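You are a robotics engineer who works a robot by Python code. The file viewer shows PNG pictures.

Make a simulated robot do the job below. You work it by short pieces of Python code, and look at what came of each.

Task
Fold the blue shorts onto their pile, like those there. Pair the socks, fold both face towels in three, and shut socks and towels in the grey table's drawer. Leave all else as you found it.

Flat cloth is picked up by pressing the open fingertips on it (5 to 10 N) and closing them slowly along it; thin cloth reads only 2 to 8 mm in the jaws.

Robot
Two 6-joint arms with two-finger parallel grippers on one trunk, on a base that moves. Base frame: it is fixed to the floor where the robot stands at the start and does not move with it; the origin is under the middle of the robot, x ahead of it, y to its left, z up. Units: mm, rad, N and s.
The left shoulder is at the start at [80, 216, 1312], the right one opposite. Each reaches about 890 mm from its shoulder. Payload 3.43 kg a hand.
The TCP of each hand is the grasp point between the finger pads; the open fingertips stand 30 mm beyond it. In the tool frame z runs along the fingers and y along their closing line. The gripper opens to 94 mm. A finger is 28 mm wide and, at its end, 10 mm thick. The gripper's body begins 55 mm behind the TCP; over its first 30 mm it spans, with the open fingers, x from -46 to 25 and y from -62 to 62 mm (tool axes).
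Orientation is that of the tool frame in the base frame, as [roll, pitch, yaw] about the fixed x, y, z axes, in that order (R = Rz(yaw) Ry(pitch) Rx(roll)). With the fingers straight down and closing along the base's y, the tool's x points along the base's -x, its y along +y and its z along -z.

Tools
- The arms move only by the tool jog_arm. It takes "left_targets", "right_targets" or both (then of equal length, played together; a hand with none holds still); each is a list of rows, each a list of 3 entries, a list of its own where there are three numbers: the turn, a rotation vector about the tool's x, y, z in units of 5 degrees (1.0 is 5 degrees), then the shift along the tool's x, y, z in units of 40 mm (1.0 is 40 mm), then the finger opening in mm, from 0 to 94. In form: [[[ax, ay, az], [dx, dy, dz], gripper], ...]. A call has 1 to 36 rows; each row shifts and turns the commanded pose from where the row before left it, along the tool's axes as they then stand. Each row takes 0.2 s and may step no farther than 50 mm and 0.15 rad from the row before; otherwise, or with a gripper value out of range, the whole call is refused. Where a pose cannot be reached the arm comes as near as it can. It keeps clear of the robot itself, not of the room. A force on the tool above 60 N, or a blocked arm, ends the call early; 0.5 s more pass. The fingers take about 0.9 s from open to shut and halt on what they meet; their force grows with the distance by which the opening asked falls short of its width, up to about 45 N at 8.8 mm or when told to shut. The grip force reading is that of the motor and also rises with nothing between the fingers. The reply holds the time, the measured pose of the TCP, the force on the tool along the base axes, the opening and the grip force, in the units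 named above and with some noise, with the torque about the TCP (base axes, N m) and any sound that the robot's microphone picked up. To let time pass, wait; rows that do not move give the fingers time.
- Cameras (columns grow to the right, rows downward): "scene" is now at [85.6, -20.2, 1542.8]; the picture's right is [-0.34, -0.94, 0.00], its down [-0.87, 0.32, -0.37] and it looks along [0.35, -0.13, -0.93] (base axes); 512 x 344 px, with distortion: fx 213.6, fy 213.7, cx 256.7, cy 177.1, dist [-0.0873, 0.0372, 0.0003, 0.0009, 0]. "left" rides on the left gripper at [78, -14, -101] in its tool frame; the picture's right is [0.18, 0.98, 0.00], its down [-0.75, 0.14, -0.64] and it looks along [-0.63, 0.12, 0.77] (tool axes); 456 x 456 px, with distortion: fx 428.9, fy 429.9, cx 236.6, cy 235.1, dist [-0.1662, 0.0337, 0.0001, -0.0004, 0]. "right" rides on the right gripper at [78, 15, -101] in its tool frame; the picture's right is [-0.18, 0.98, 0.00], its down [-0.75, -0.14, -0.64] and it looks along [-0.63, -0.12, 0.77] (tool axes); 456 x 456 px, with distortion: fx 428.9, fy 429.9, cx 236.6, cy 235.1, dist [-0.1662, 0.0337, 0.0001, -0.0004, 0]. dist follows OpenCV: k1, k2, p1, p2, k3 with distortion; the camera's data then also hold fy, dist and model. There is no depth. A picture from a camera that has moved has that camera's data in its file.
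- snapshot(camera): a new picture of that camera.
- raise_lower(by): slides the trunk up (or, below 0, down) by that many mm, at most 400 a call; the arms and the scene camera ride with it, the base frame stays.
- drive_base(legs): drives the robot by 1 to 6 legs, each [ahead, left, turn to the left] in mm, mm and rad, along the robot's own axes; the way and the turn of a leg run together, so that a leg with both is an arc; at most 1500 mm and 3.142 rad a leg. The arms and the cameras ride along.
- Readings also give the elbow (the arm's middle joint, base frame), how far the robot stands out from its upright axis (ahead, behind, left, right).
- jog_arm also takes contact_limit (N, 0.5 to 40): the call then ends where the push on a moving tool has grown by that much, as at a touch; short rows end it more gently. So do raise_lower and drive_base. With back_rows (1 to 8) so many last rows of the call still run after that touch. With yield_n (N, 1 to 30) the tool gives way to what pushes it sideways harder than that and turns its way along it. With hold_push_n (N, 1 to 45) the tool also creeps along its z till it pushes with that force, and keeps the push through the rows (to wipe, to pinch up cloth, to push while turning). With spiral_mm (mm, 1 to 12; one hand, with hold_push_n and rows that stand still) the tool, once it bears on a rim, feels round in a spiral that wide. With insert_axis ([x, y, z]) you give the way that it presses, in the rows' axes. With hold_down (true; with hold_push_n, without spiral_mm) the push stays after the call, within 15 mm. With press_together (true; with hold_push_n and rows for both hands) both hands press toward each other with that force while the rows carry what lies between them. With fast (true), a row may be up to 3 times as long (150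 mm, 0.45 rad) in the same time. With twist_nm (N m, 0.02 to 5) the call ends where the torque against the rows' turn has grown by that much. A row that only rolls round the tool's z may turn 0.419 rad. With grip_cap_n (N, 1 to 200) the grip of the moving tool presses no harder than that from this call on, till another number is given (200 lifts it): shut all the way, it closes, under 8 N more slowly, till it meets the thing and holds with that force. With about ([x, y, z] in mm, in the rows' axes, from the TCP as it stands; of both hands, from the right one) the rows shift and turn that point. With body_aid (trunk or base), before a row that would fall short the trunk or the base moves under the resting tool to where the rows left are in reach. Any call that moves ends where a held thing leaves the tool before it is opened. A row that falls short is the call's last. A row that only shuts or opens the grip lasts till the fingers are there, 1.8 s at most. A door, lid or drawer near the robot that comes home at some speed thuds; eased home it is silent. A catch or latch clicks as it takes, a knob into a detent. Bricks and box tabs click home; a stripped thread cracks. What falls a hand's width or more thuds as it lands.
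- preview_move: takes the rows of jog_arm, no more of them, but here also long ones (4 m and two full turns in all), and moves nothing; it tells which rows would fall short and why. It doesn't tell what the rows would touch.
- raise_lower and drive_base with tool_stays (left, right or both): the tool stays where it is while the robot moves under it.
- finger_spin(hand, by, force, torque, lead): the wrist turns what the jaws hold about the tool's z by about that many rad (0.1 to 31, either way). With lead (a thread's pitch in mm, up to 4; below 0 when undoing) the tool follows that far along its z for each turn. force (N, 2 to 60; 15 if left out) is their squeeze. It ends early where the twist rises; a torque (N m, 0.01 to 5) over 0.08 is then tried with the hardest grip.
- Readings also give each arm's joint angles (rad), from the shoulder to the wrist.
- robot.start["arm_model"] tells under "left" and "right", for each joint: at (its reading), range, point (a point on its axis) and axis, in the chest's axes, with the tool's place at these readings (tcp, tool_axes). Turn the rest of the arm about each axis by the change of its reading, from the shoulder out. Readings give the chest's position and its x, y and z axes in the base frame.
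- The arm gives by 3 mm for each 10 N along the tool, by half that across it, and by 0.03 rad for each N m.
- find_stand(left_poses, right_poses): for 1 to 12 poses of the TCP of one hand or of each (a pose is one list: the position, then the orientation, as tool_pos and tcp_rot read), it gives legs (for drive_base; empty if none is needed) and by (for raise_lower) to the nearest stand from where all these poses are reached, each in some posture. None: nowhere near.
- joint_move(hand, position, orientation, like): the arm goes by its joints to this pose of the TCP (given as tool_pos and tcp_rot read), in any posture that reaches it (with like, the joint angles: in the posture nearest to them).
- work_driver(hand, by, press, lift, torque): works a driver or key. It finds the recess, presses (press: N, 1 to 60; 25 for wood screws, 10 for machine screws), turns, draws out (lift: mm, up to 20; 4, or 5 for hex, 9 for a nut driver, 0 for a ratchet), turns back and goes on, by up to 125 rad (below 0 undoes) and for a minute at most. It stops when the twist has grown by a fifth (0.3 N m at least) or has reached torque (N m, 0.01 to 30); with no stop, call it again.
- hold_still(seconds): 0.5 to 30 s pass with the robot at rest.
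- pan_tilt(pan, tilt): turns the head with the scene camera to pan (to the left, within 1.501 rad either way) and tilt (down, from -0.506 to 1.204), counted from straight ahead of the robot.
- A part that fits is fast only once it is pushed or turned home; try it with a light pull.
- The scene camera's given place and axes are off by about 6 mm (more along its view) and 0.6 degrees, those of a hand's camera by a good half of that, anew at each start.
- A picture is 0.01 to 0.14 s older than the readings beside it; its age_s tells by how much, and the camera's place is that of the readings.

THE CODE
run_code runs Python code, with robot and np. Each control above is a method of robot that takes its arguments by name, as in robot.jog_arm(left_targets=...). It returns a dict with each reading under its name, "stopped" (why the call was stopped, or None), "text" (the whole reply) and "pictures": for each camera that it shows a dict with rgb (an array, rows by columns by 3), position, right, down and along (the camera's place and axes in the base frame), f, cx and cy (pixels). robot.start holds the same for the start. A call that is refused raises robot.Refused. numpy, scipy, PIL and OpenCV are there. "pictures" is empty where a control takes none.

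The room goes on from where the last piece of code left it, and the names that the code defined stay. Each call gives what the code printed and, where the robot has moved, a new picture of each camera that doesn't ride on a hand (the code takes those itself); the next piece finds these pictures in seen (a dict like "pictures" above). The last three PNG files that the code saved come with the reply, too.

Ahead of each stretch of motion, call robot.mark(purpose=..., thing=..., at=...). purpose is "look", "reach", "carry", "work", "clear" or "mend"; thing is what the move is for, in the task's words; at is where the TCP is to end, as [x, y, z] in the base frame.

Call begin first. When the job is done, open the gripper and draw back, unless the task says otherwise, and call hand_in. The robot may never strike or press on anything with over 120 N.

Request:
begin()

```text
The code runs in /workdir/runs/start0.
time_s: 0.0
left_tool_pos: [452.9, 84.5, 841.0]
left_tcp_rot: [-3.142, 0.0, -3.142]
left_wrist_force: [0.0, 0.0, 0.0]
left_moment: [0.0, 0.0, 0.0]
left_gripper_width: 94.1
left_grasp_force: 0.2
left_joint angles: [-0.339, 0.141, 0.0, 1.826, 0.0, -1.967, 0.339]
left_elbow: [163.0, 187.0, 958.0]
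right_tool_pos: [370.0, -274.1, 840.1]
right_tcp_rot: [3.14, -0.002, -3.142]
right_wrist_force: [0.0, 0.0, 0.0]
right_moment: [0.0, 0.0, 0.0]
right_gripper_width: 94.1
right_grasp_force: 0.0
right_joint angles: [0.199, -0.124, 0.0, 2.124, 0.002, -2.0, -0.199]
right_elbow: [72.0, -214.0, 947.0]
trunk travel left (down, up): [-643.0, 197.0]
robot x, y, heading: [-3.0, 0.9, -0.002]
stands out: [500.0, 330.0, 300.0, 340.0]
chest position: [0.2, 0.0, 1311.3]
chest axes: [[1.0, 0.0, -0.0002], [0.0, 1.0, 0.0], [0.0002, 0.0, 1.0]]
head pan, tilt: [-0.349, 1.189]
at 0 s; pictures: scene
```

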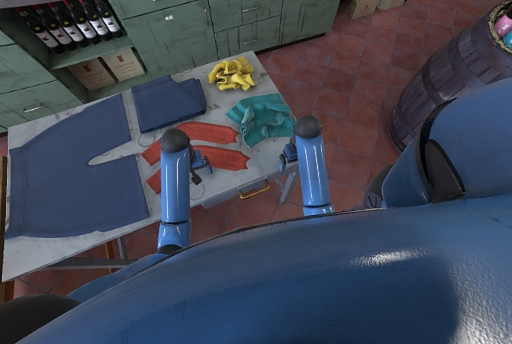

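```python
import numpy as np, cv2
from PIL import Image
print({k:v for k,v in robot.start.items() if k not in ('pictures','text')})
p=robot.start['pictures']['scene']
print({k:v for k,v in p.items() if k!='rgb'})
Image.fromarray(p['rgb']).resize((1536,1032),Image.LANCZOS).save('s0.png')
for c in ('left','right'):
    r=robot.snapshot(camera=c)
    q=r['pictures'][c]
    print({k:v for k,v in q.items() if k!='rgb'})
    Image.fromarray(q['rgb']).resize((912,912),Image.LANCZOS).save(c+'0.png')
```

```text
{'stopped': None, 'time_s': 0.0, 'left_tool_pos': [452.9, 84.5, 841.0], 'left_tcp_rot': [-3.142, 0.0, -3.142], 'left_wrist_force': [0.0, 0.0, 0.0], 'left_moment': [0.0, 0.0, 0.0], 'left_gripper_width': 94.1, 'left_grasp_force': 0.2, 'left_joint angles': [-0.339, 0.141, 0.0, 1.826, 0.0, -1.967, 0.339], 'left_elbow': [163.0, 187.0, 958.0], 'right_tool_pos': [370.0, -274.1, 840.1], 'right_tcp_rot': [3.14, -0.002, -3.142], 'right_wrist_force': [0.0, 0.0, 0.0], 'right_moment': [0.0, 0.0, 0.0], 'right_gripper_width': 94.1, 'right_grasp_force': 0.0, 'right_joint angles': [0.199, -0.124, 0.0, 2.124, 0.002, -2.0, -0.199], 'right_elbow': [72.0, -214.0, 947.0], 'trunk travel left (down, up)': [-643.0, 197.0], 'robot x, y, heading': [-3.0, 0.9, -0.002], 'stands out': [500.0, 330.0, 300.0, 340.0], 'chest position': [0.2, 0.0, 1311.3], 'chest axes': [[1.0, 0.0, -0.0002], [0.0, 1.0, 0.0], [0.0002, 0.0, 1.0]], 'head pan, tilt': [-0.349, 1.189], 'arm_model': {'left': {'at': [-0.33807, 0.14155, 0.0, 1.82544, 0.00035, -1.96646, 0.33772], 'range': [[-1.8675, 1.8675], [-1.15192, 2.16421], [0.0, 0.0], [0.03491, 2.56563], [-2.86234, 2.86234], [-2.00713, 2.00713], [-3.00197, 3.00197]], 'point': [[79.8, 215.7, 102.1], [79.8, 215.7, 0.2], [94.3, 210.6, -107.4], [162.6, 186.6, -353.4], [264.5, 150.7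, -348.3], [452.5, 84.7, -264.9], [452.5, 84.6, -334.9]], 'axis': [[-0.0002, 0.0, 1.0], [-0.3316, -0.9434, 0.0], [0.0, 0.0, 0.0], [-0.3316, -0.9434, 0.0], [-0.8703, 0.3059, -0.386], [-0.3317, -0.9434, 0.0003], [-0.0005, 0.0005, 1.0]], 'slides': [False, False, False, False, False, False, False], 'tcp': [452.6, 84.6, -469.9], 'tool_axes': [[-1.0, 0.0003, -0.0005], [0.0003, 1.0, -0.0005], [0.0005, -0.0005, -1.0]]}, 'right': {'at': [0.19967, -0.12479, 0.0, 2.12337, 0.00105, -1.99962, -0.19914], 'range': [[-1.8675, 1.8675], [-1.15192, 2.16421], [0.0, 0.0], [0.03491, 2.56563], [-2.86234, 2.86234], [-2.00713, 2.00713], [-3.00197, 3.00197]], 'point': [[79.8, -215.6, 102.1], [79.8, -215.6, 0.2], [66.5, -212.9, -107.7], [71.6, -213.9, -364.0], [177.3, -235.3, -355.5], [369.9, -274.3, -265.9], [369.8, -274.2, -335.9]], 'axis': [[0.0002, 0.0, -1.0], [-0.1983, -0.9801, 0.0], [0.0, 0.0, 0.0], [-0.1983, -0.9801, 0.0], [0.8917, -0.1804, 0.415], [-0.1978, -0.9802, -0.001], [-0.0006, 0.0012, -1.0]], 'slides': [False, False, False, False, False, False, False], 'tcp': [369.7, -274.0, -470.9], 'tool_axes': [[-1.0, -0.0001, 0.0006], [-0.0001, 1.0, 0.0012], [-0.0006, 0.0012, -1.0]]}}}
{'position': array([  85.6,  -20.2, 1542.8]), 'right': array([-0.3425, -0.9395,  0.    ]), 'down': array([-0.8718,  0.3178, -0.3728]), 'along': array([ 0.3503, -0.1277, -0.9279]), 'f': 213.6, 'cx': 256.7, 'cy': 177.1, 'fy': 213.7, 'dist': array([-0.0873,  0.0372,  0.0003,  0.0009,  0.    ]), 'model': 'radial', 'age_s': 0.035}
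{'position': array([376.1,  70.9, 942. ]), 'right': array([-1.833e-01,  9.831e-01,  5.000e-04]), 'down': array([0.7535, 0.1402, 0.6423]), 'along': array([ 0.6314,  0.1181, -0.7664]), 'f': 428.9, 'cx': 236.6, 'cy': 235.1, 'fy': 429.9, 'dist': array([-1.662e-01,  3.370e-02,  1.000e-04, -4.000e-04,  0.000e+00]), 'model': 'radial', 'age_s': 0.043}
{'position': array([ 292.1, -259.5,  941.8]), 'right': array([0.1845, 0.9828, 0.002 ]), 'down': array([ 0.7541, -0.1429,  0.641 ]), 'along': array([ 0.6303, -0.1168, -0.7674]), 'f': 428.9, 'cx': 236.6, 'cy': 235.1, 'fy': 429.9, 'dist': array([-1.662e-01,  3.370e-02,  1.000e-04, -4.000e-04,  0.000e+00]), 'model': 'radial', 'age_s': 0.035}
at 0 s; pictures: s0.png, left0.png, right0.png
```

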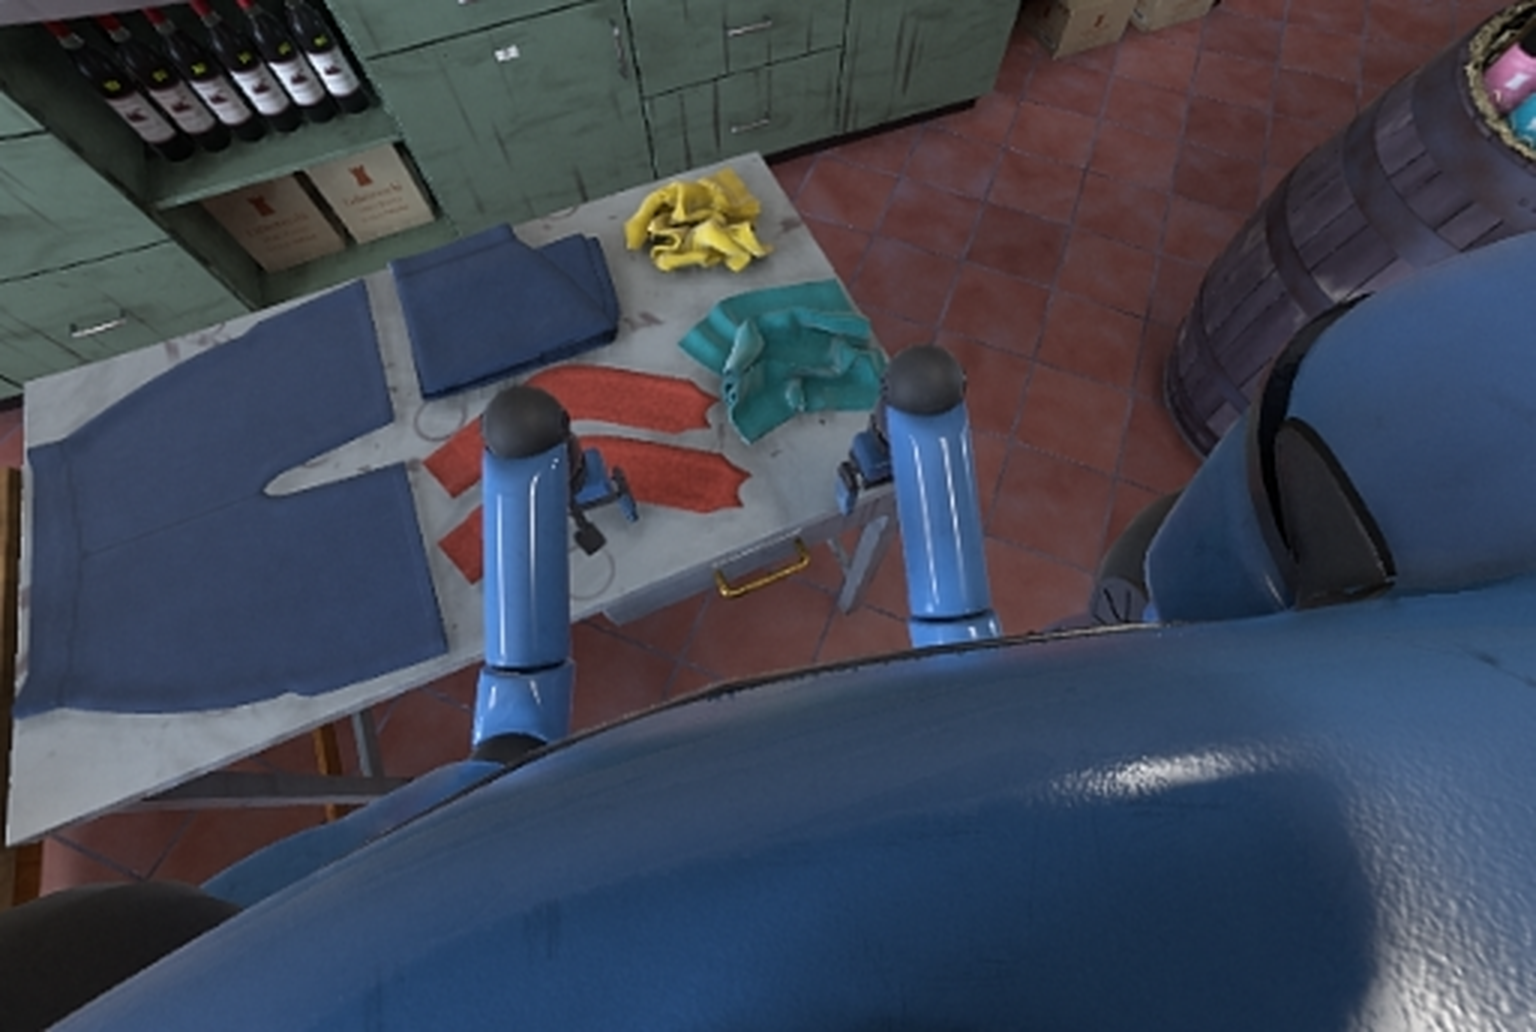

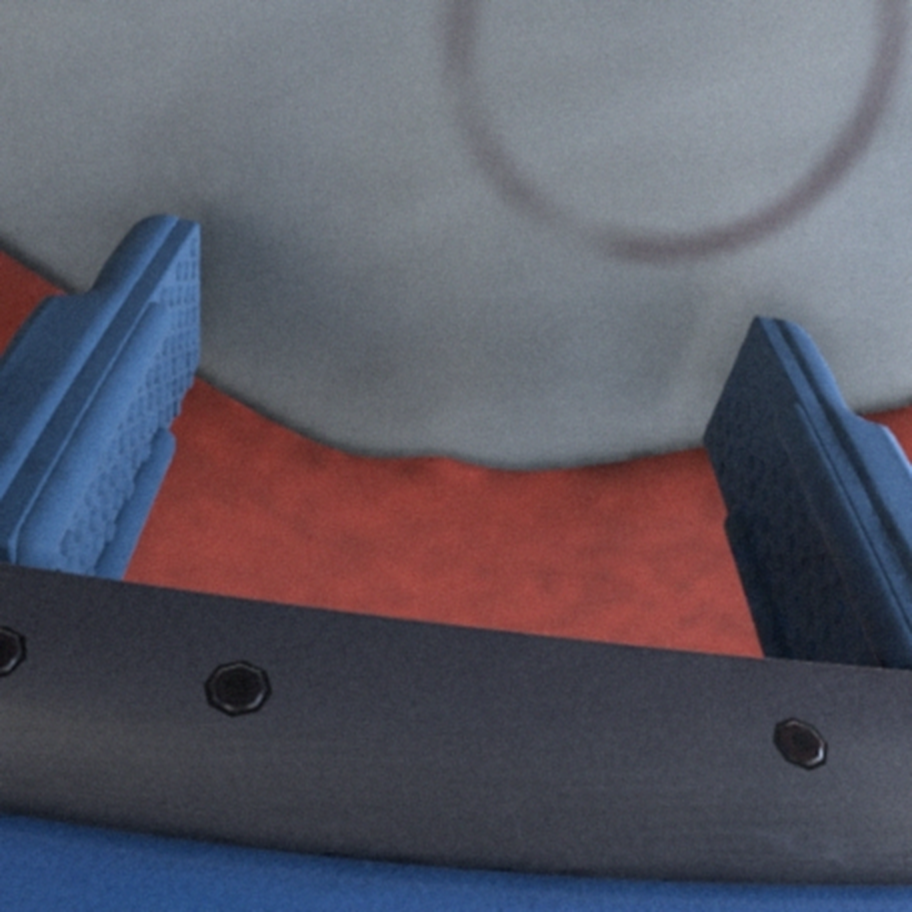

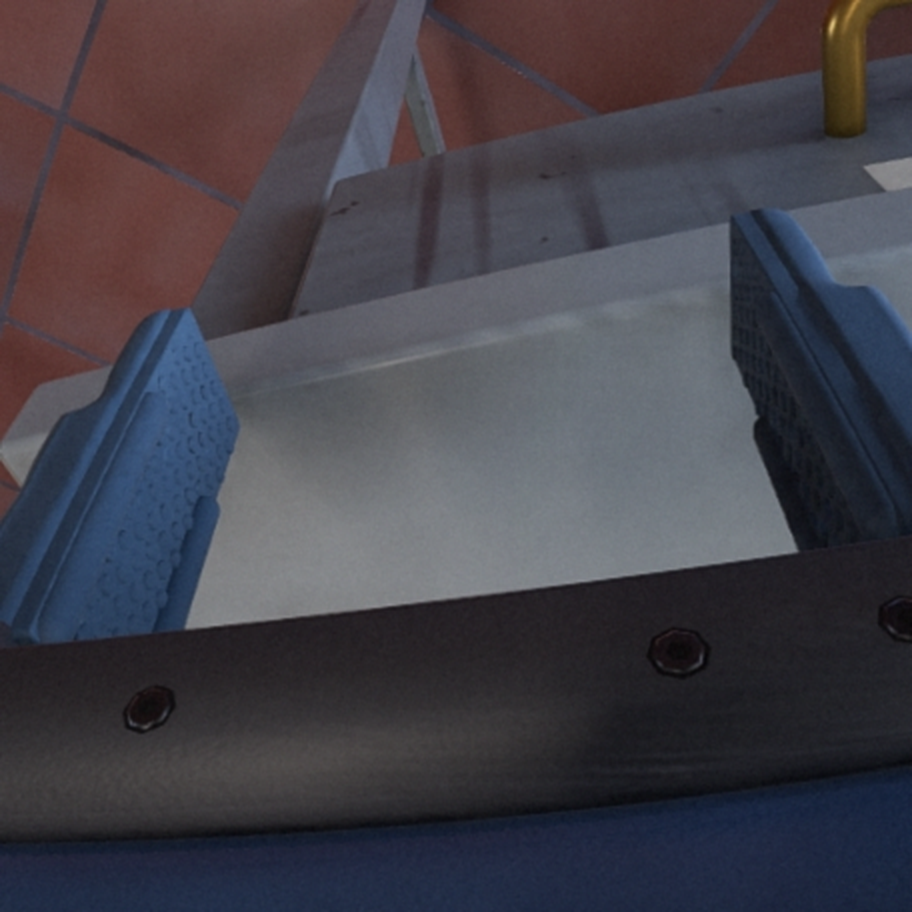

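```python
from scipy.spatial.transform import Rotation as Rot
def K_of(p): return np.array([[p['f'],0,p['cx']],[0,p.get('fy',p['f']),p['cy']],[0,0,1.]])
def Rc(p): return np.array([p['right'],p['down'],p['along']],float)
def ray(p,uv):
    uv=np.array(uv,float).reshape(-1,1,2)
    n=cv2.undistortPointsIter(uv,K_of(p),np.array(p['dist'],float),None,None,(cv2.TERM_CRITERIA_COUNT|cv2.TERM_CRITERIA_EPS,50,1e-9)).reshape(-1,2)
    d=np.c_[n,np.ones(len(n))]@Rc(p)
    return d/np.linalg.norm(d,axis=1)[:,None]
def onz(p,uv,z):
    d=ray(p,uv); o=np.array(p['position'],float)
    return o+d*((z-o[2])/d[:,2])[:,None]
def proj(p,P):
    P=np.array(P,float).reshape(-1,3)
    c=(P-np.array(p['position']))@Rc(p).T
    x=c[:,0]/c[:,2];y=c[:,1]/c[:,2];r2=x*x+y*y
    k1,k2,p1,p2,k3=p['dist']
    s=1+k1*r2+k2*r2**2+k3*r2**3
    xd=x*s+2*p1*x*y+p2*(r2+2*x*x); yd=y*s+p1*(r2+2*y*y)+2*p2*x*y
    out=np.c_[xd*p['f']+p['cx'],yd*p.get('fy',p['f'])+p['cy']]
    out[c[:,2]<=1]=-1e4
    return out
def tri(obs):
    A=np.zeros((3,3));b=np.zeros(3)
    for p,uv in obs:
        d=ray(p,uv)[0];M=np.eye(3)-np.outer(d,d);A+=M;b+=M@np.array(p['position'])
    X=np.linalg.solve(A,b)
    return X,[np.linalg.norm(np.cross(X-np.array(p['position']),ray(p,uv)[0])) for p,uv in obs]
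def snap(c,n=1):
    ps=[robot.snapshot(camera=c)['pictures'][c] for i in range(n)]
    q=dict(ps[-1]); q['rgb']=np.mean([a['rgb'].astype(float) for a in ps],0).round().astype(np.uint8)
    return q
def save(p,name,sc=2,box=None,gain=1.0):
    im=p['rgb'] if isinstance(p,dict) else p
    if box: im=im[box[1]:box[3],box[0]:box[2]]
    im=np.clip(im.astype(float)*gain,0,255).astype(np.uint8)
    cv2.imwrite(name,cv2.resize(im,None,fx=sc,fy=sc,interpolation=cv2.INTER_CUBIC)[:,:,::-1])
def ortho(p,z,xr,yr,res=1.0,name=None,grid=50,gain=1.2,pts=None):
    # picture: up=+x, left=+y
    xs=np.arange(xr[1],xr[0],-res);ys=np.arange(yr[1],yr[0],-res)
    Y,X=np.meshgrid(ys,xs)
    uv=proj(p,np.c_[X.ravel(),Y.ravel(),np.full(X.size,z)]).astype(np.float32)
    im=cv2.remap(p['rgb'],uv[:,0].reshape(X.shape),uv[:,1].reshape(X.shape),cv2.INTER_CUBIC)
    raw=im.copy()
    im=np.clip(im*float(gain),0,255).astype(np.uint8)
    if grid:
        ov=im.copy()
        for x in range(int(np.ceil(xr[0]/grid))*grid,int(xr[1]),grid):
            r=int((xr[1]-x)/res);cv2.line(ov,(0,r),(im.shape[1],r),(255,255,255),1)
        for y in range(int(np.ceil(yr[0]/grid))*grid,int(yr[1]),grid):
            c=int((yr[1]-y)/res);cv2.line(ov,(c,0),(c,im.shape[0]),(255,255,255),1)
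        im=cv2.addWeighted(ov,0.22,im,0.78,0)
        for x in range(int(np.ceil(xr[0]/grid))*grid,int(xr[1]),grid):
            r=int((xr[1]-x)/res);cv2.putText(im,str(x),(2,r-2),0,0.42,(255,255,0),1)
        for y in range(int(np.ceil(yr[0]/grid))*grid,int(yr[1]),grid):
            c=int((yr[1]-y)/res);cv2.putText(im,str(y),(c-12,12),0,0.42,(255,255,0),1)
    if pts is not None:
        for q in pts: cv2.circle(im,(int((yr[1]-q[1])/res),int((xr[1]-q[0])/res)),4,(255,0,255),1)
    if name: cv2.imwrite(name,im[:,:,::-1])
    return raw
S0=snap('scene',6);L0=snap('left',3);R0=snap('right',3)
save(S0,'a.png',6,(110,35,330,220))
print(tri([(S0,(577/3-.33,570/3-.33)),(L0,(670/2,30/2))]))
print(tri([(S0,(801/3-.33,541/3-.33)),(R0,(845/2,128/2))]))
for z in (760,780): print(onz(R0,[(240/2,398/2),(720/2,288/2)],z))
```

```text
(array([401.57072479, 114.41753775, 793.53635353]), [np.float64(6.066411494076958), np.float64(6.066411494076885)])
(array([ 377.68910698, -170.24423904,  708.00206783]), [np.float64(3.3633462623221004), np.float64(3.363346262322262)])
[[ 405.99195172 -342.47677104  760.        ]
 [ 396.72007653 -218.69157453  760.        ]]
[[ 393.4625841  -333.34841339  780.        ]
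 [ 385.21071717 -223.18095027  780.        ]]
at 0 s; pictures: a.png
```

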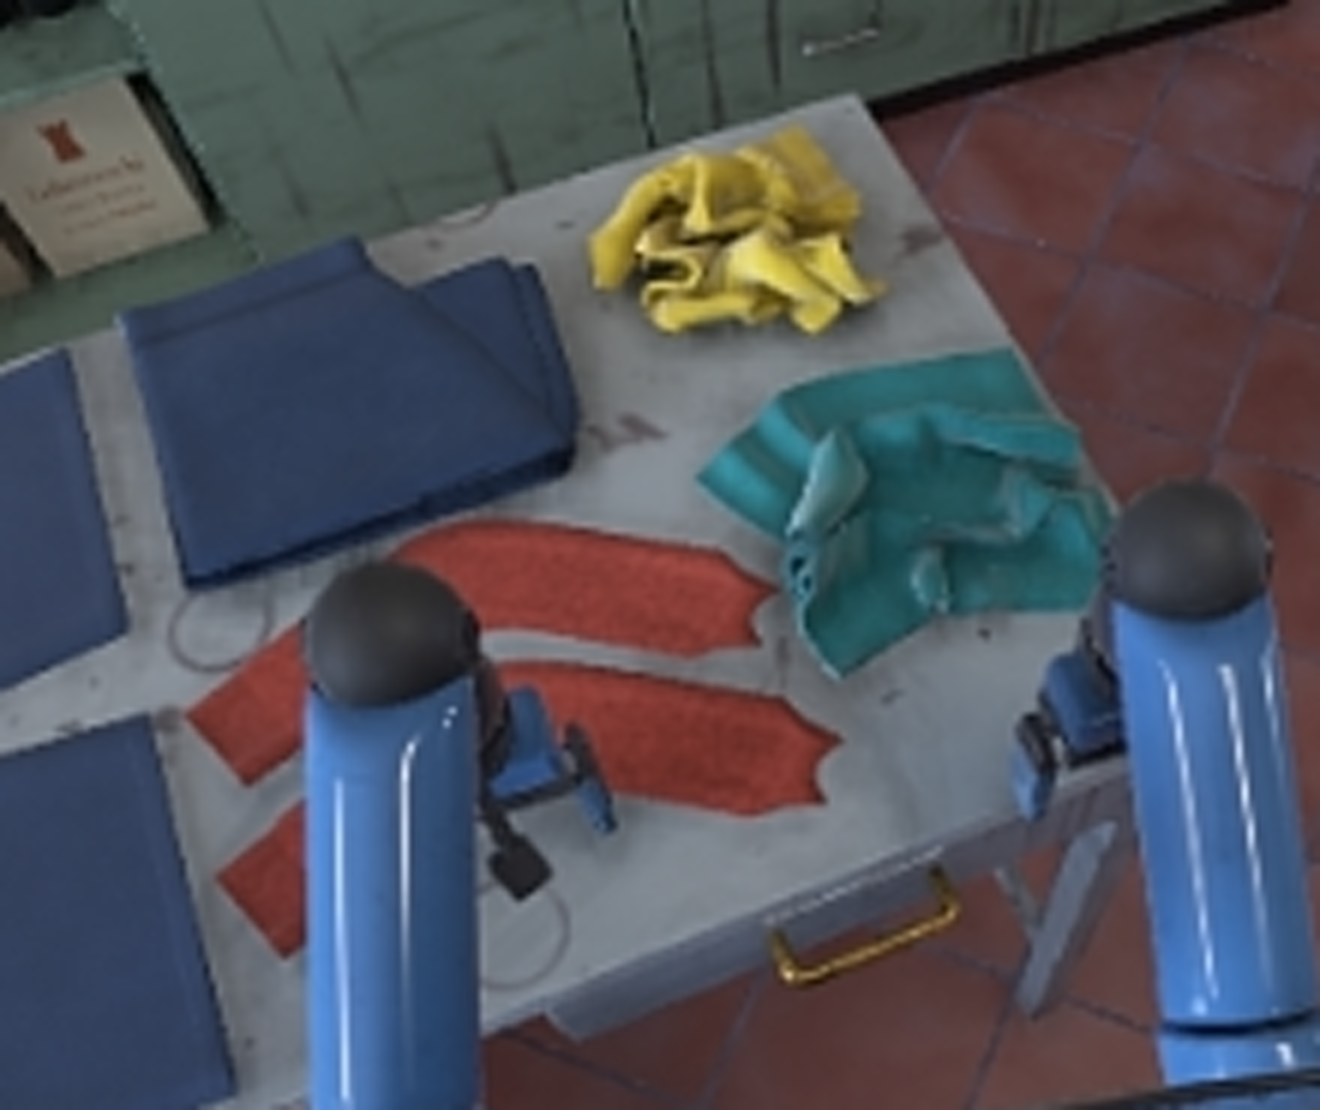

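```python
for z in (750,765,780):
    a=ortho(S0,z,(350,600),(-50,250),0.6,grid=0);b=ortho(L0,z,(350,600),(-50,250),0.6,grid=0)
    cv2.imwrite(f'c{z}.png',np.hstack([a,b,(a//2+b//2)])[:,:,::-1])
```

```text
at 0 s; pictures: c750.png, c765.png, c780.png
```

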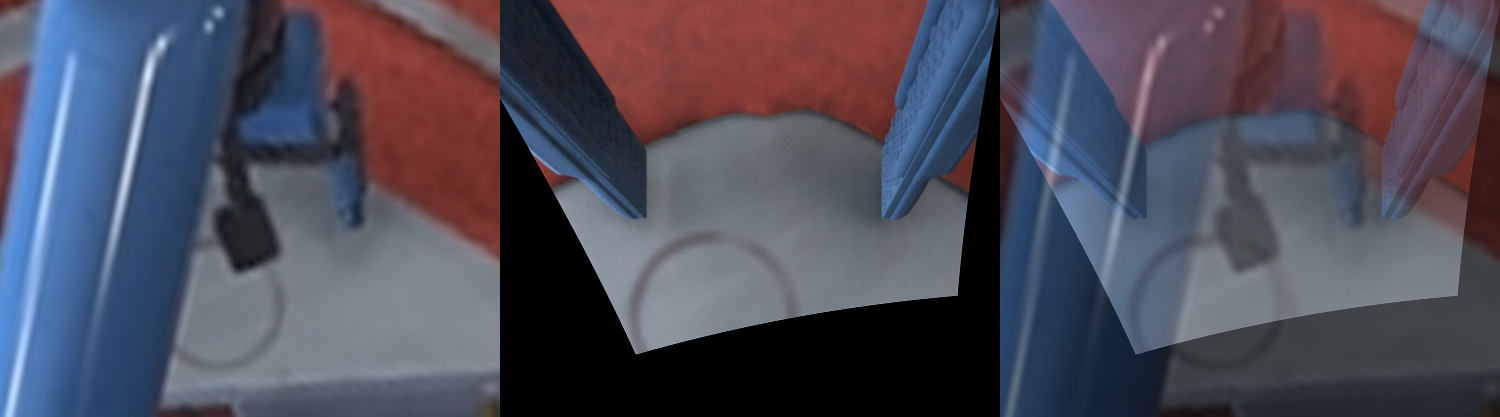

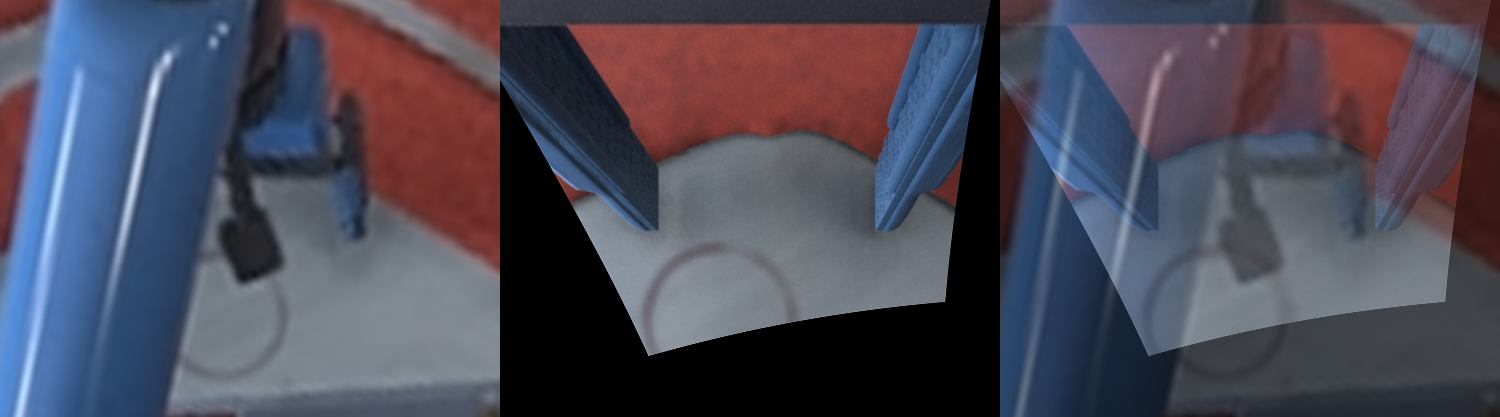

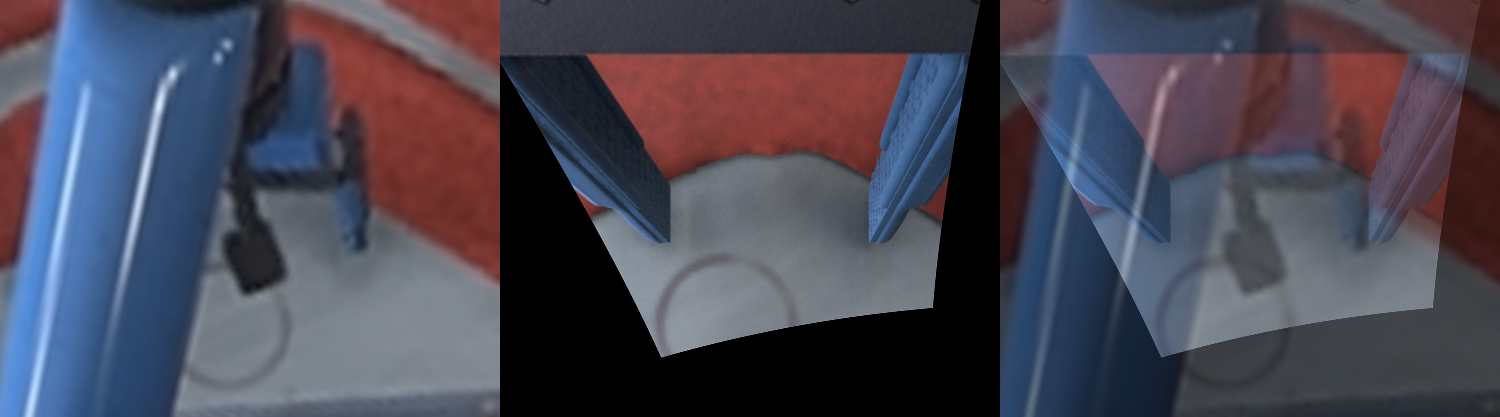

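```python
z=790
a=ortho(S0,z,(350,600),(-50,250),0.6,grid=0);b=ortho(L0,z,(350,600),(-50,250),0.6,grid=0)
cv2.imwrite(f'c{z}.png',np.hstack([a,b,(a//2+b//2)])[:,:,::-1])
_=ortho(S0,790,(250,1100),(-450,1000),1.0,'o.png',gain=1.4)
```

```text
at 0 s; pictures: c790.png, o.png
```

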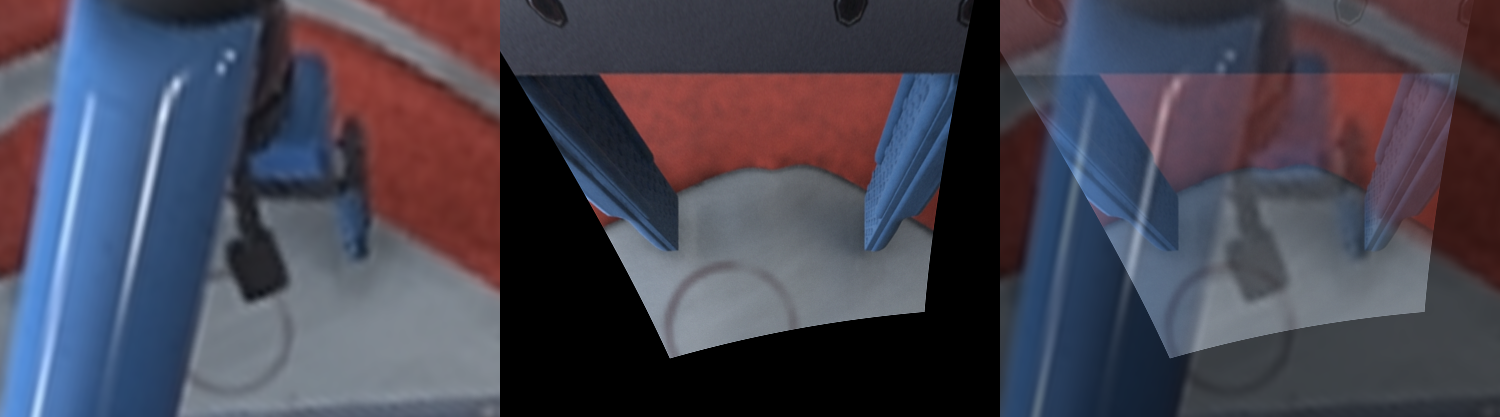

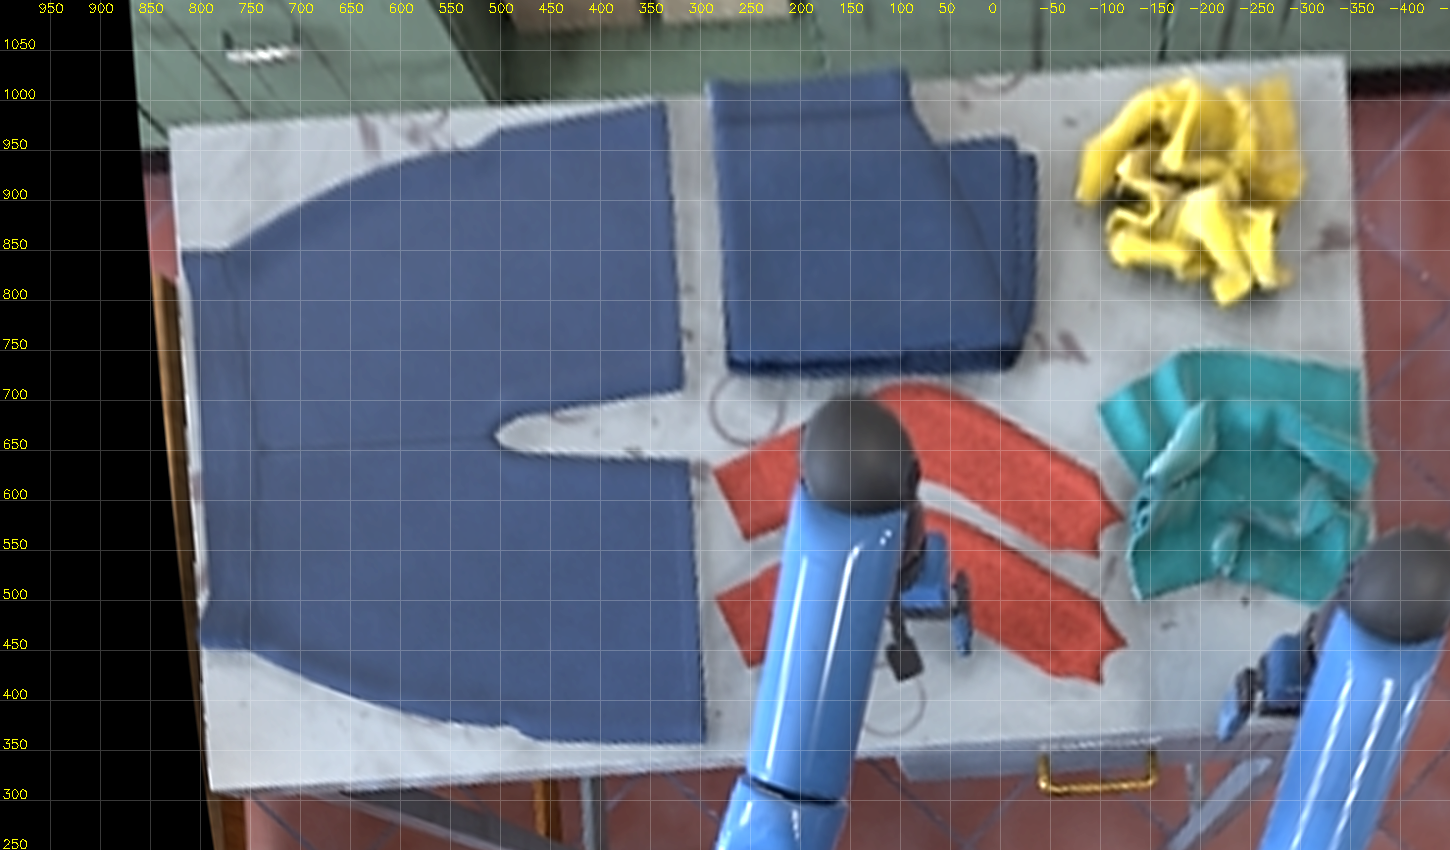

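```python
from scipy.optimize import least_squares
AM=robot.start['arm_model']
def fk(h,q):
    m=AM[h];R=np.eye(3);t=np.zeros(3);pts=[]
    for i in range(7):
        a=np.array(m['axis'][i],float);pt=np.array(m['point'][i],float)
        pts.append(R@pt+t)
        if np.linalg.norm(a)<.5: continue
        Ri=Rot.from_rotvec(a/np.linalg.norm(a)*(q[i]-m['at'][i])).as_matrix()
        t=R@(pt-Ri@pt)+t;R=R@Ri
    return R@np.array(m['tcp'])+t,R@np.array(m['tool_axes']).T,pts
IDX=[0,1,3,4,5,6]
def ik(h,P,R,base=(0,0,0),cz=1311.3,q0=None):
    Rb=Rot.from_euler('z',base[2]).as_matrix()
    Pc=Rb.T@(np.array(P,float)-np.array([base[0],base[1],cz]));Rl=Rb.T@R
    rg=np.array(AM[h]['range'])[IDX]
    x0=np.array(AM[h]['at'] if q0 is None else q0)[IDX]
    x0=np.clip(x0,rg[:,0]+1e-3,rg[:,1]-1e-3)
    def f(x):
        q=np.zeros(7);q[IDX]=x;p,r,_=fk(h,q)
        return np.r_[p-Pc,200*Rot.from_matrix(r@Rl.T).as_rotvec()]
    s=least_squares(f,x0,bounds=(rg[:,0],rg[:,1]),max_nfev=60)
    q=np.zeros(7);q[IDX]=s.x
    return q,np.linalg.norm(s.fun)
RD=np.diag([-1.,1,-1])
def Rz(d): return Rot.from_euler('z',d,degrees=True).as_matrix()
def ori(yaw=0,tilt=0,az=0):
    # fingers down, closing line = base y turned by yaw; then fingers lean by tilt toward azimuth az (deg)
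    ax=np.array([np.sin(np.radians(az)),-np.cos(np.radians(az)),0])
    return Rot.from_rotvec(ax*np.radians(tilt)).as_matrix()@Rz(yaw)@RD
def eul(R): return [float(v) for v in Rot.from_matrix(R).as_euler('xyz')]
print(ori(0,30,0)[:,2])
for cz in (1150,1230,1311,1400,1500):
  out=[]
  for tilt in (0,20,40):
    ok=[d for d in range(100,900,20) if ik('right',[80+d,-216,815],ori(0,tilt,0),cz=cz)[1]<1]
    out.append((tilt,min(ok) if ok else None,max(ok) if ok else None))
  print(cz,out)
print(onz(S0,[(845/3,612/3),(372/3,775/3),(360/3,715/3),(830/3,540/3)],0))
print(robot.find_stand(left_poses=[[835,795,815]+eul(ori(0,15,0))],right_poses=[[980,355,815]+eul(ori(0,25,0))])['text'])
```

```text
[ 0.5        0.        -0.8660254]
1150 [(0, 600, 660), (20, 460, 740), (40, 340, 780)]
1230 [(0, 500, 640), (20, 220, 700), (40, 200, 760)]
1311 [(0, 100, 620), (20, 100, 680), (40, 100, 720)]
1400 [(0, 100, 560), (20, 100, 620), (40, 100, 660)]
1500 [(0, 100, 480), (20, 100, 540), (40, 100, 560)]
[[ 402.41628425 -332.96947       0.        ]
 [ 411.63850729  848.81706367    0.        ]
 [ 559.14356095  858.38162023    0.        ]
 [ 592.33456127 -369.53941281    0.        ]]
legs: None
by: None
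at 0 s; pictures: scene
```

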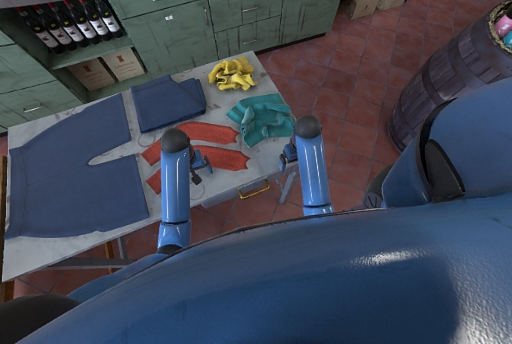

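```python
def fs(l=None,r=None):
    kw={}
    if l: kw['left_poses']=[list(map(float,p))+eul(R) for p,R in l]
    if r: kw['right_poses']=[list(map(float,p))+eul(R) for p,R in r]
    a=robot.find_stand(**kw)
    return a.get('legs'),a.get('by')
for x in (750,800,850,900,950,980):
    print(x,'R y355 t40',fs(r=[([x,355,815],ori(0,40,0))]),'| R y100 t40',fs(r=[([x,100,815],ori(0,40,0))]),'| L y795 t40',fs(l=[([x,795,815],ori(0,40,0))]))
```

```text
750 R y355 t40 ([[225.0, 150.0, 0.0]], -200.0) | R y100 t40 ([[75.0, 75.0, 0.0]], -200.0) | L y795 t40 ([[225.0, 225.0, 0.0]], -100.0)
800 R y355 t40 ([[225.0, 225.0, 0.0]], -200.0) | R y100 t40 ([[150.0, 150.0, 0.0]], -100.0) | L y795 t40 ([[225.0, 225.0, 0.0]], -200.0)
850 R y355 t40 ([[225.0, 225.0, 0.0]], -300.0) | R y100 t40 ([[150.0, 150.0, 0.0]], -200.0) | L y795 t40 ([[225.0, 225.0, 0.0]], -300.0)
900 R y355 t40 ([[225.0, 300.0, 0.0]], -300.0) | R y100 t40 ([[225.0, 150.0, 0.0]], -100.0) | L y795 t40 ([[225.0, 300.0, 0.0]], -300.0)
950 R y355 t40 ([[150.0, 300.0, 0.0], [0.0, 0.0, 0.524]], -200.0) | R y100 t40 ([[225.0, 225.0, 0.0]], -200.0) | L y795 t40 ([[150.0, 450.0, 0.0], [0.0, 0.0, -0.524]], -200.0)
980 R y355 t40 ([[150.0, 150.0, 0.0], [0.0, 0.0, 1.047]], -200.0) | R y100 t40 ([[225.0, 75.0, 0.0], [0.0, 0.0, 0.262]], -200.0) | L y795 t40 ([[150.0, 450.0, 0.0], [0.0, 0.0, -0.524]], -300.0)
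at 0 s; pictures: scene
```

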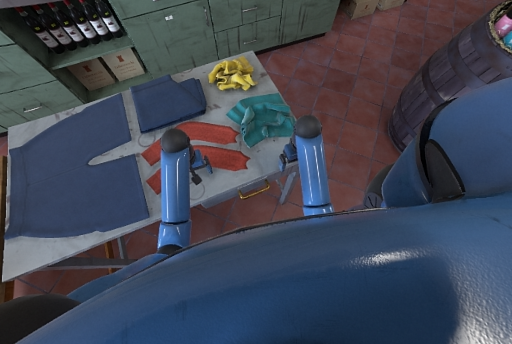

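```python
robot.mark(purpose='look',thing='blue shorts',at=[453,84,841])
r=robot.pan_tilt(pan=0.6,tilt=1.05)
print(r['text'])
S1=snap('scene',6);save(S1,'s1.png',3,gain=1.2)
_=ortho(S1,785,(250,1100),(-150,1100),1.0,'o.png',gain=1.4)
```

```text
time_s: 1.6
left_tool_pos: [452.9, 84.5, 841.0]
left_tcp_rot: [-3.142, 0.0, -3.142]
left_wrist_force: [0.0, 0.0, 0.0]
left_moment: [0.0, -0.01, -0.01]
left_gripper_width: 94.1
left_grasp_force: 0.0
left_joint angles: [-0.339, 0.141, 0.0, 1.826, 0.0, -1.967, 0.339]
left_elbow: [163.0, 187.0, 958.0]
right_tool_pos: [370.0, -274.1, 840.1]
right_tcp_rot: [3.14, -0.002, -3.142]
right_wrist_force: [-0.1, -0.1, 0.1]
right_moment: [-0.01, 0.01, 0.0]
right_gripper_width: 94.1
right_grasp_force: 0.1
right_joint angles: [0.199, -0.126, 0.0, 2.124, 0.002, -2.0, -0.199]
right_elbow: [72.0, -214.0, 947.0]
trunk travel left (down, up): [-643.0, 197.0]
robot x, y, heading: [-3.0, 0.9, -0.002]
stands out: [500.0, 330.0, 300.0, 340.0]
chest position: [0.2, 0.0, 1311.3]
chest axes: [[1.0, 0.0, -0.0002], [0.0, 1.0, 0.0], [0.0002, 0.0, 1.0]]
head pan, tilt: [0.599, 1.051]
at 2 s; pictures: scene, s1.png, o.png
```

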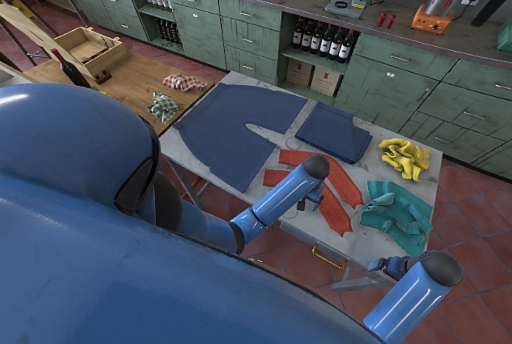

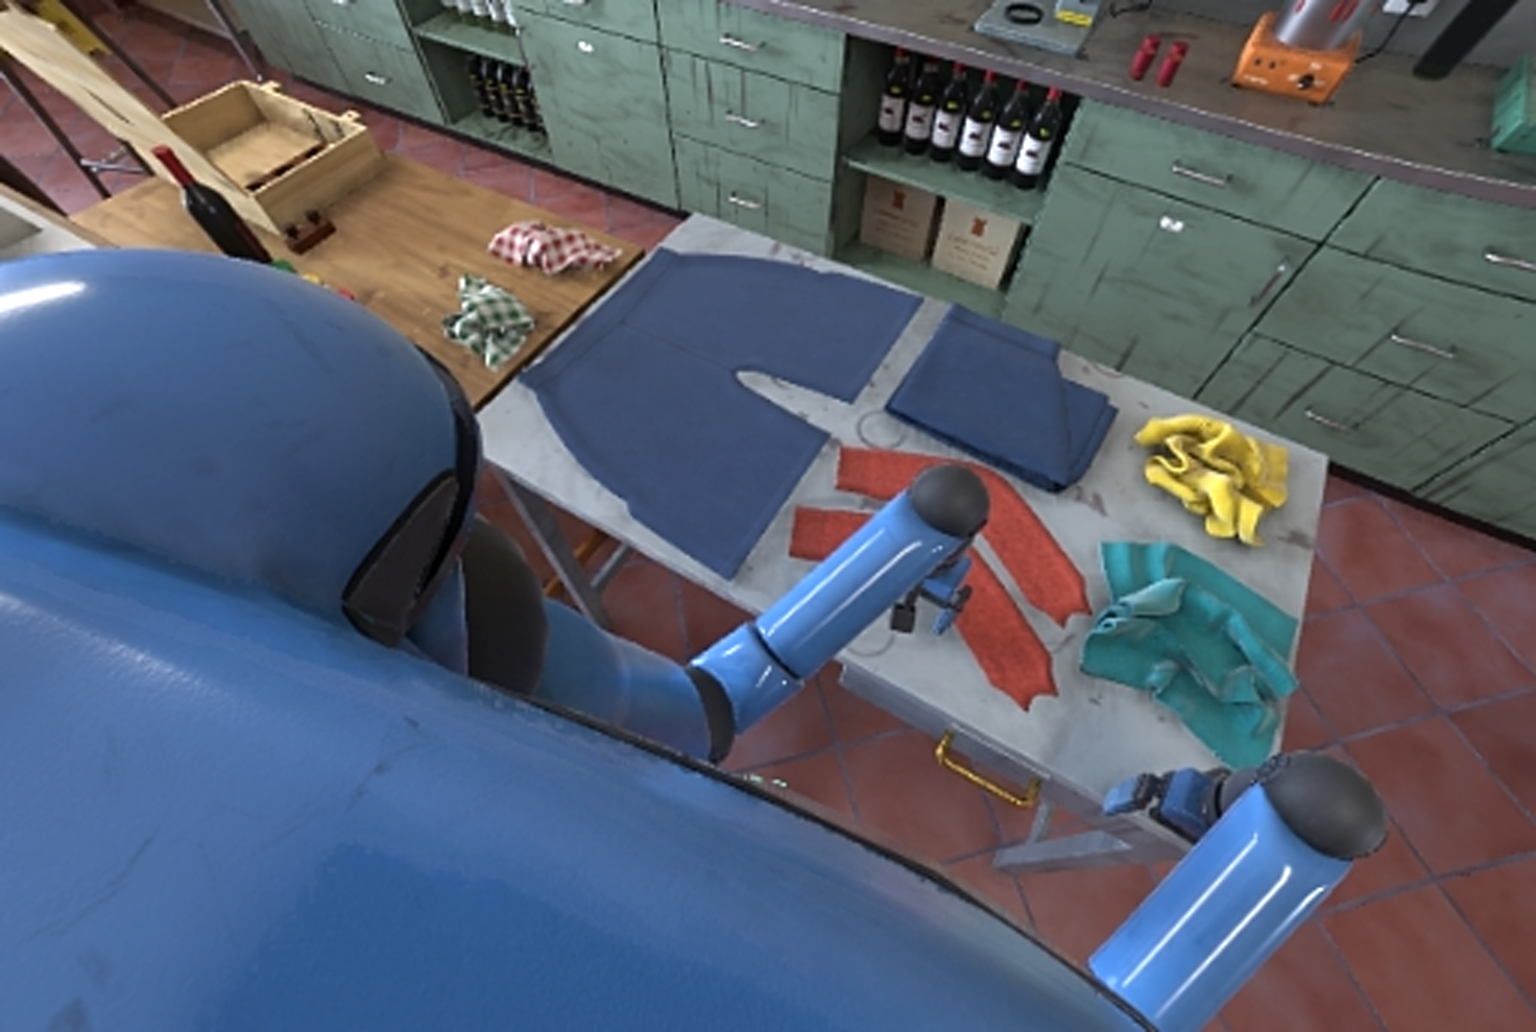

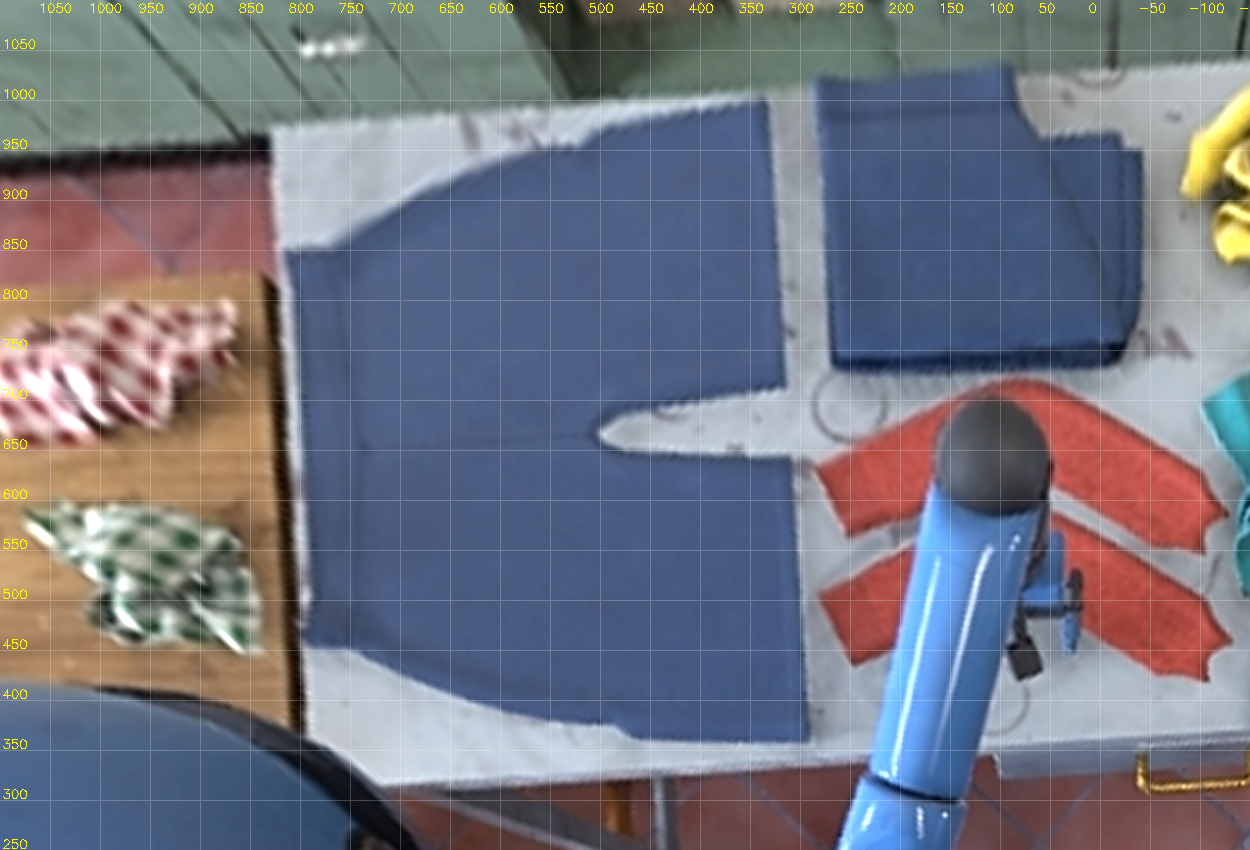

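```python
S1=snap('scene',16)
save(S1,'a.png',12,(285,92,385,172),gain=1.7)
save(S1,'b.png',10,(150,140,240,230),gain=1.7)
def oz(p,uv,z): return np.round(onz(p,uv,z))
for z in (0,100,200): print(z,oz(S1,[(605/3,625/3),(590/3,590/3),(548/3,592/3)],z).tolist())
for y in (375,400,425,450,475):
  for x in (150,225):
    pass
print(fs(l=[([835,795,815],ori(0,20,0))],r=[([930,355,815],ori(0,35,0))]))
print(fs(l=[([800,795,815],ori(0,20,0))],r=[([900,355,815],ori(0,35,0))]))
print(fs(r=[([900,500,815],ori(0,35,0))]),fs(r=[([850,600,815],ori(0,35,0))]))
```

```text
0 [[349.0, 737.0, 0.0], [402.0, 837.0, 0.0], [332.0, 927.0, 0.0]]
100 [[333.0, 692.0, 100.0], [381.0, 786.0, 100.0], [317.0, 870.0, 100.0]]
200 [[316.0, 647.0, 200.0], [361.0, 734.0, 200.0], [301.0, 813.0, 200.0]]
([[225.0, 300.0, 0.0]], -200.0)
([[225.0, 300.0, 0.0]], -200.0)
([[150.0, 375.0, 0.0], [0.0, 0.0, 0.524]], -200.0) ([[150.0, 450.0, 0.0], [0.0, 0.0, 0.524]], -100.0)
at 2 s; pictures: scene, a.png, b.png
```

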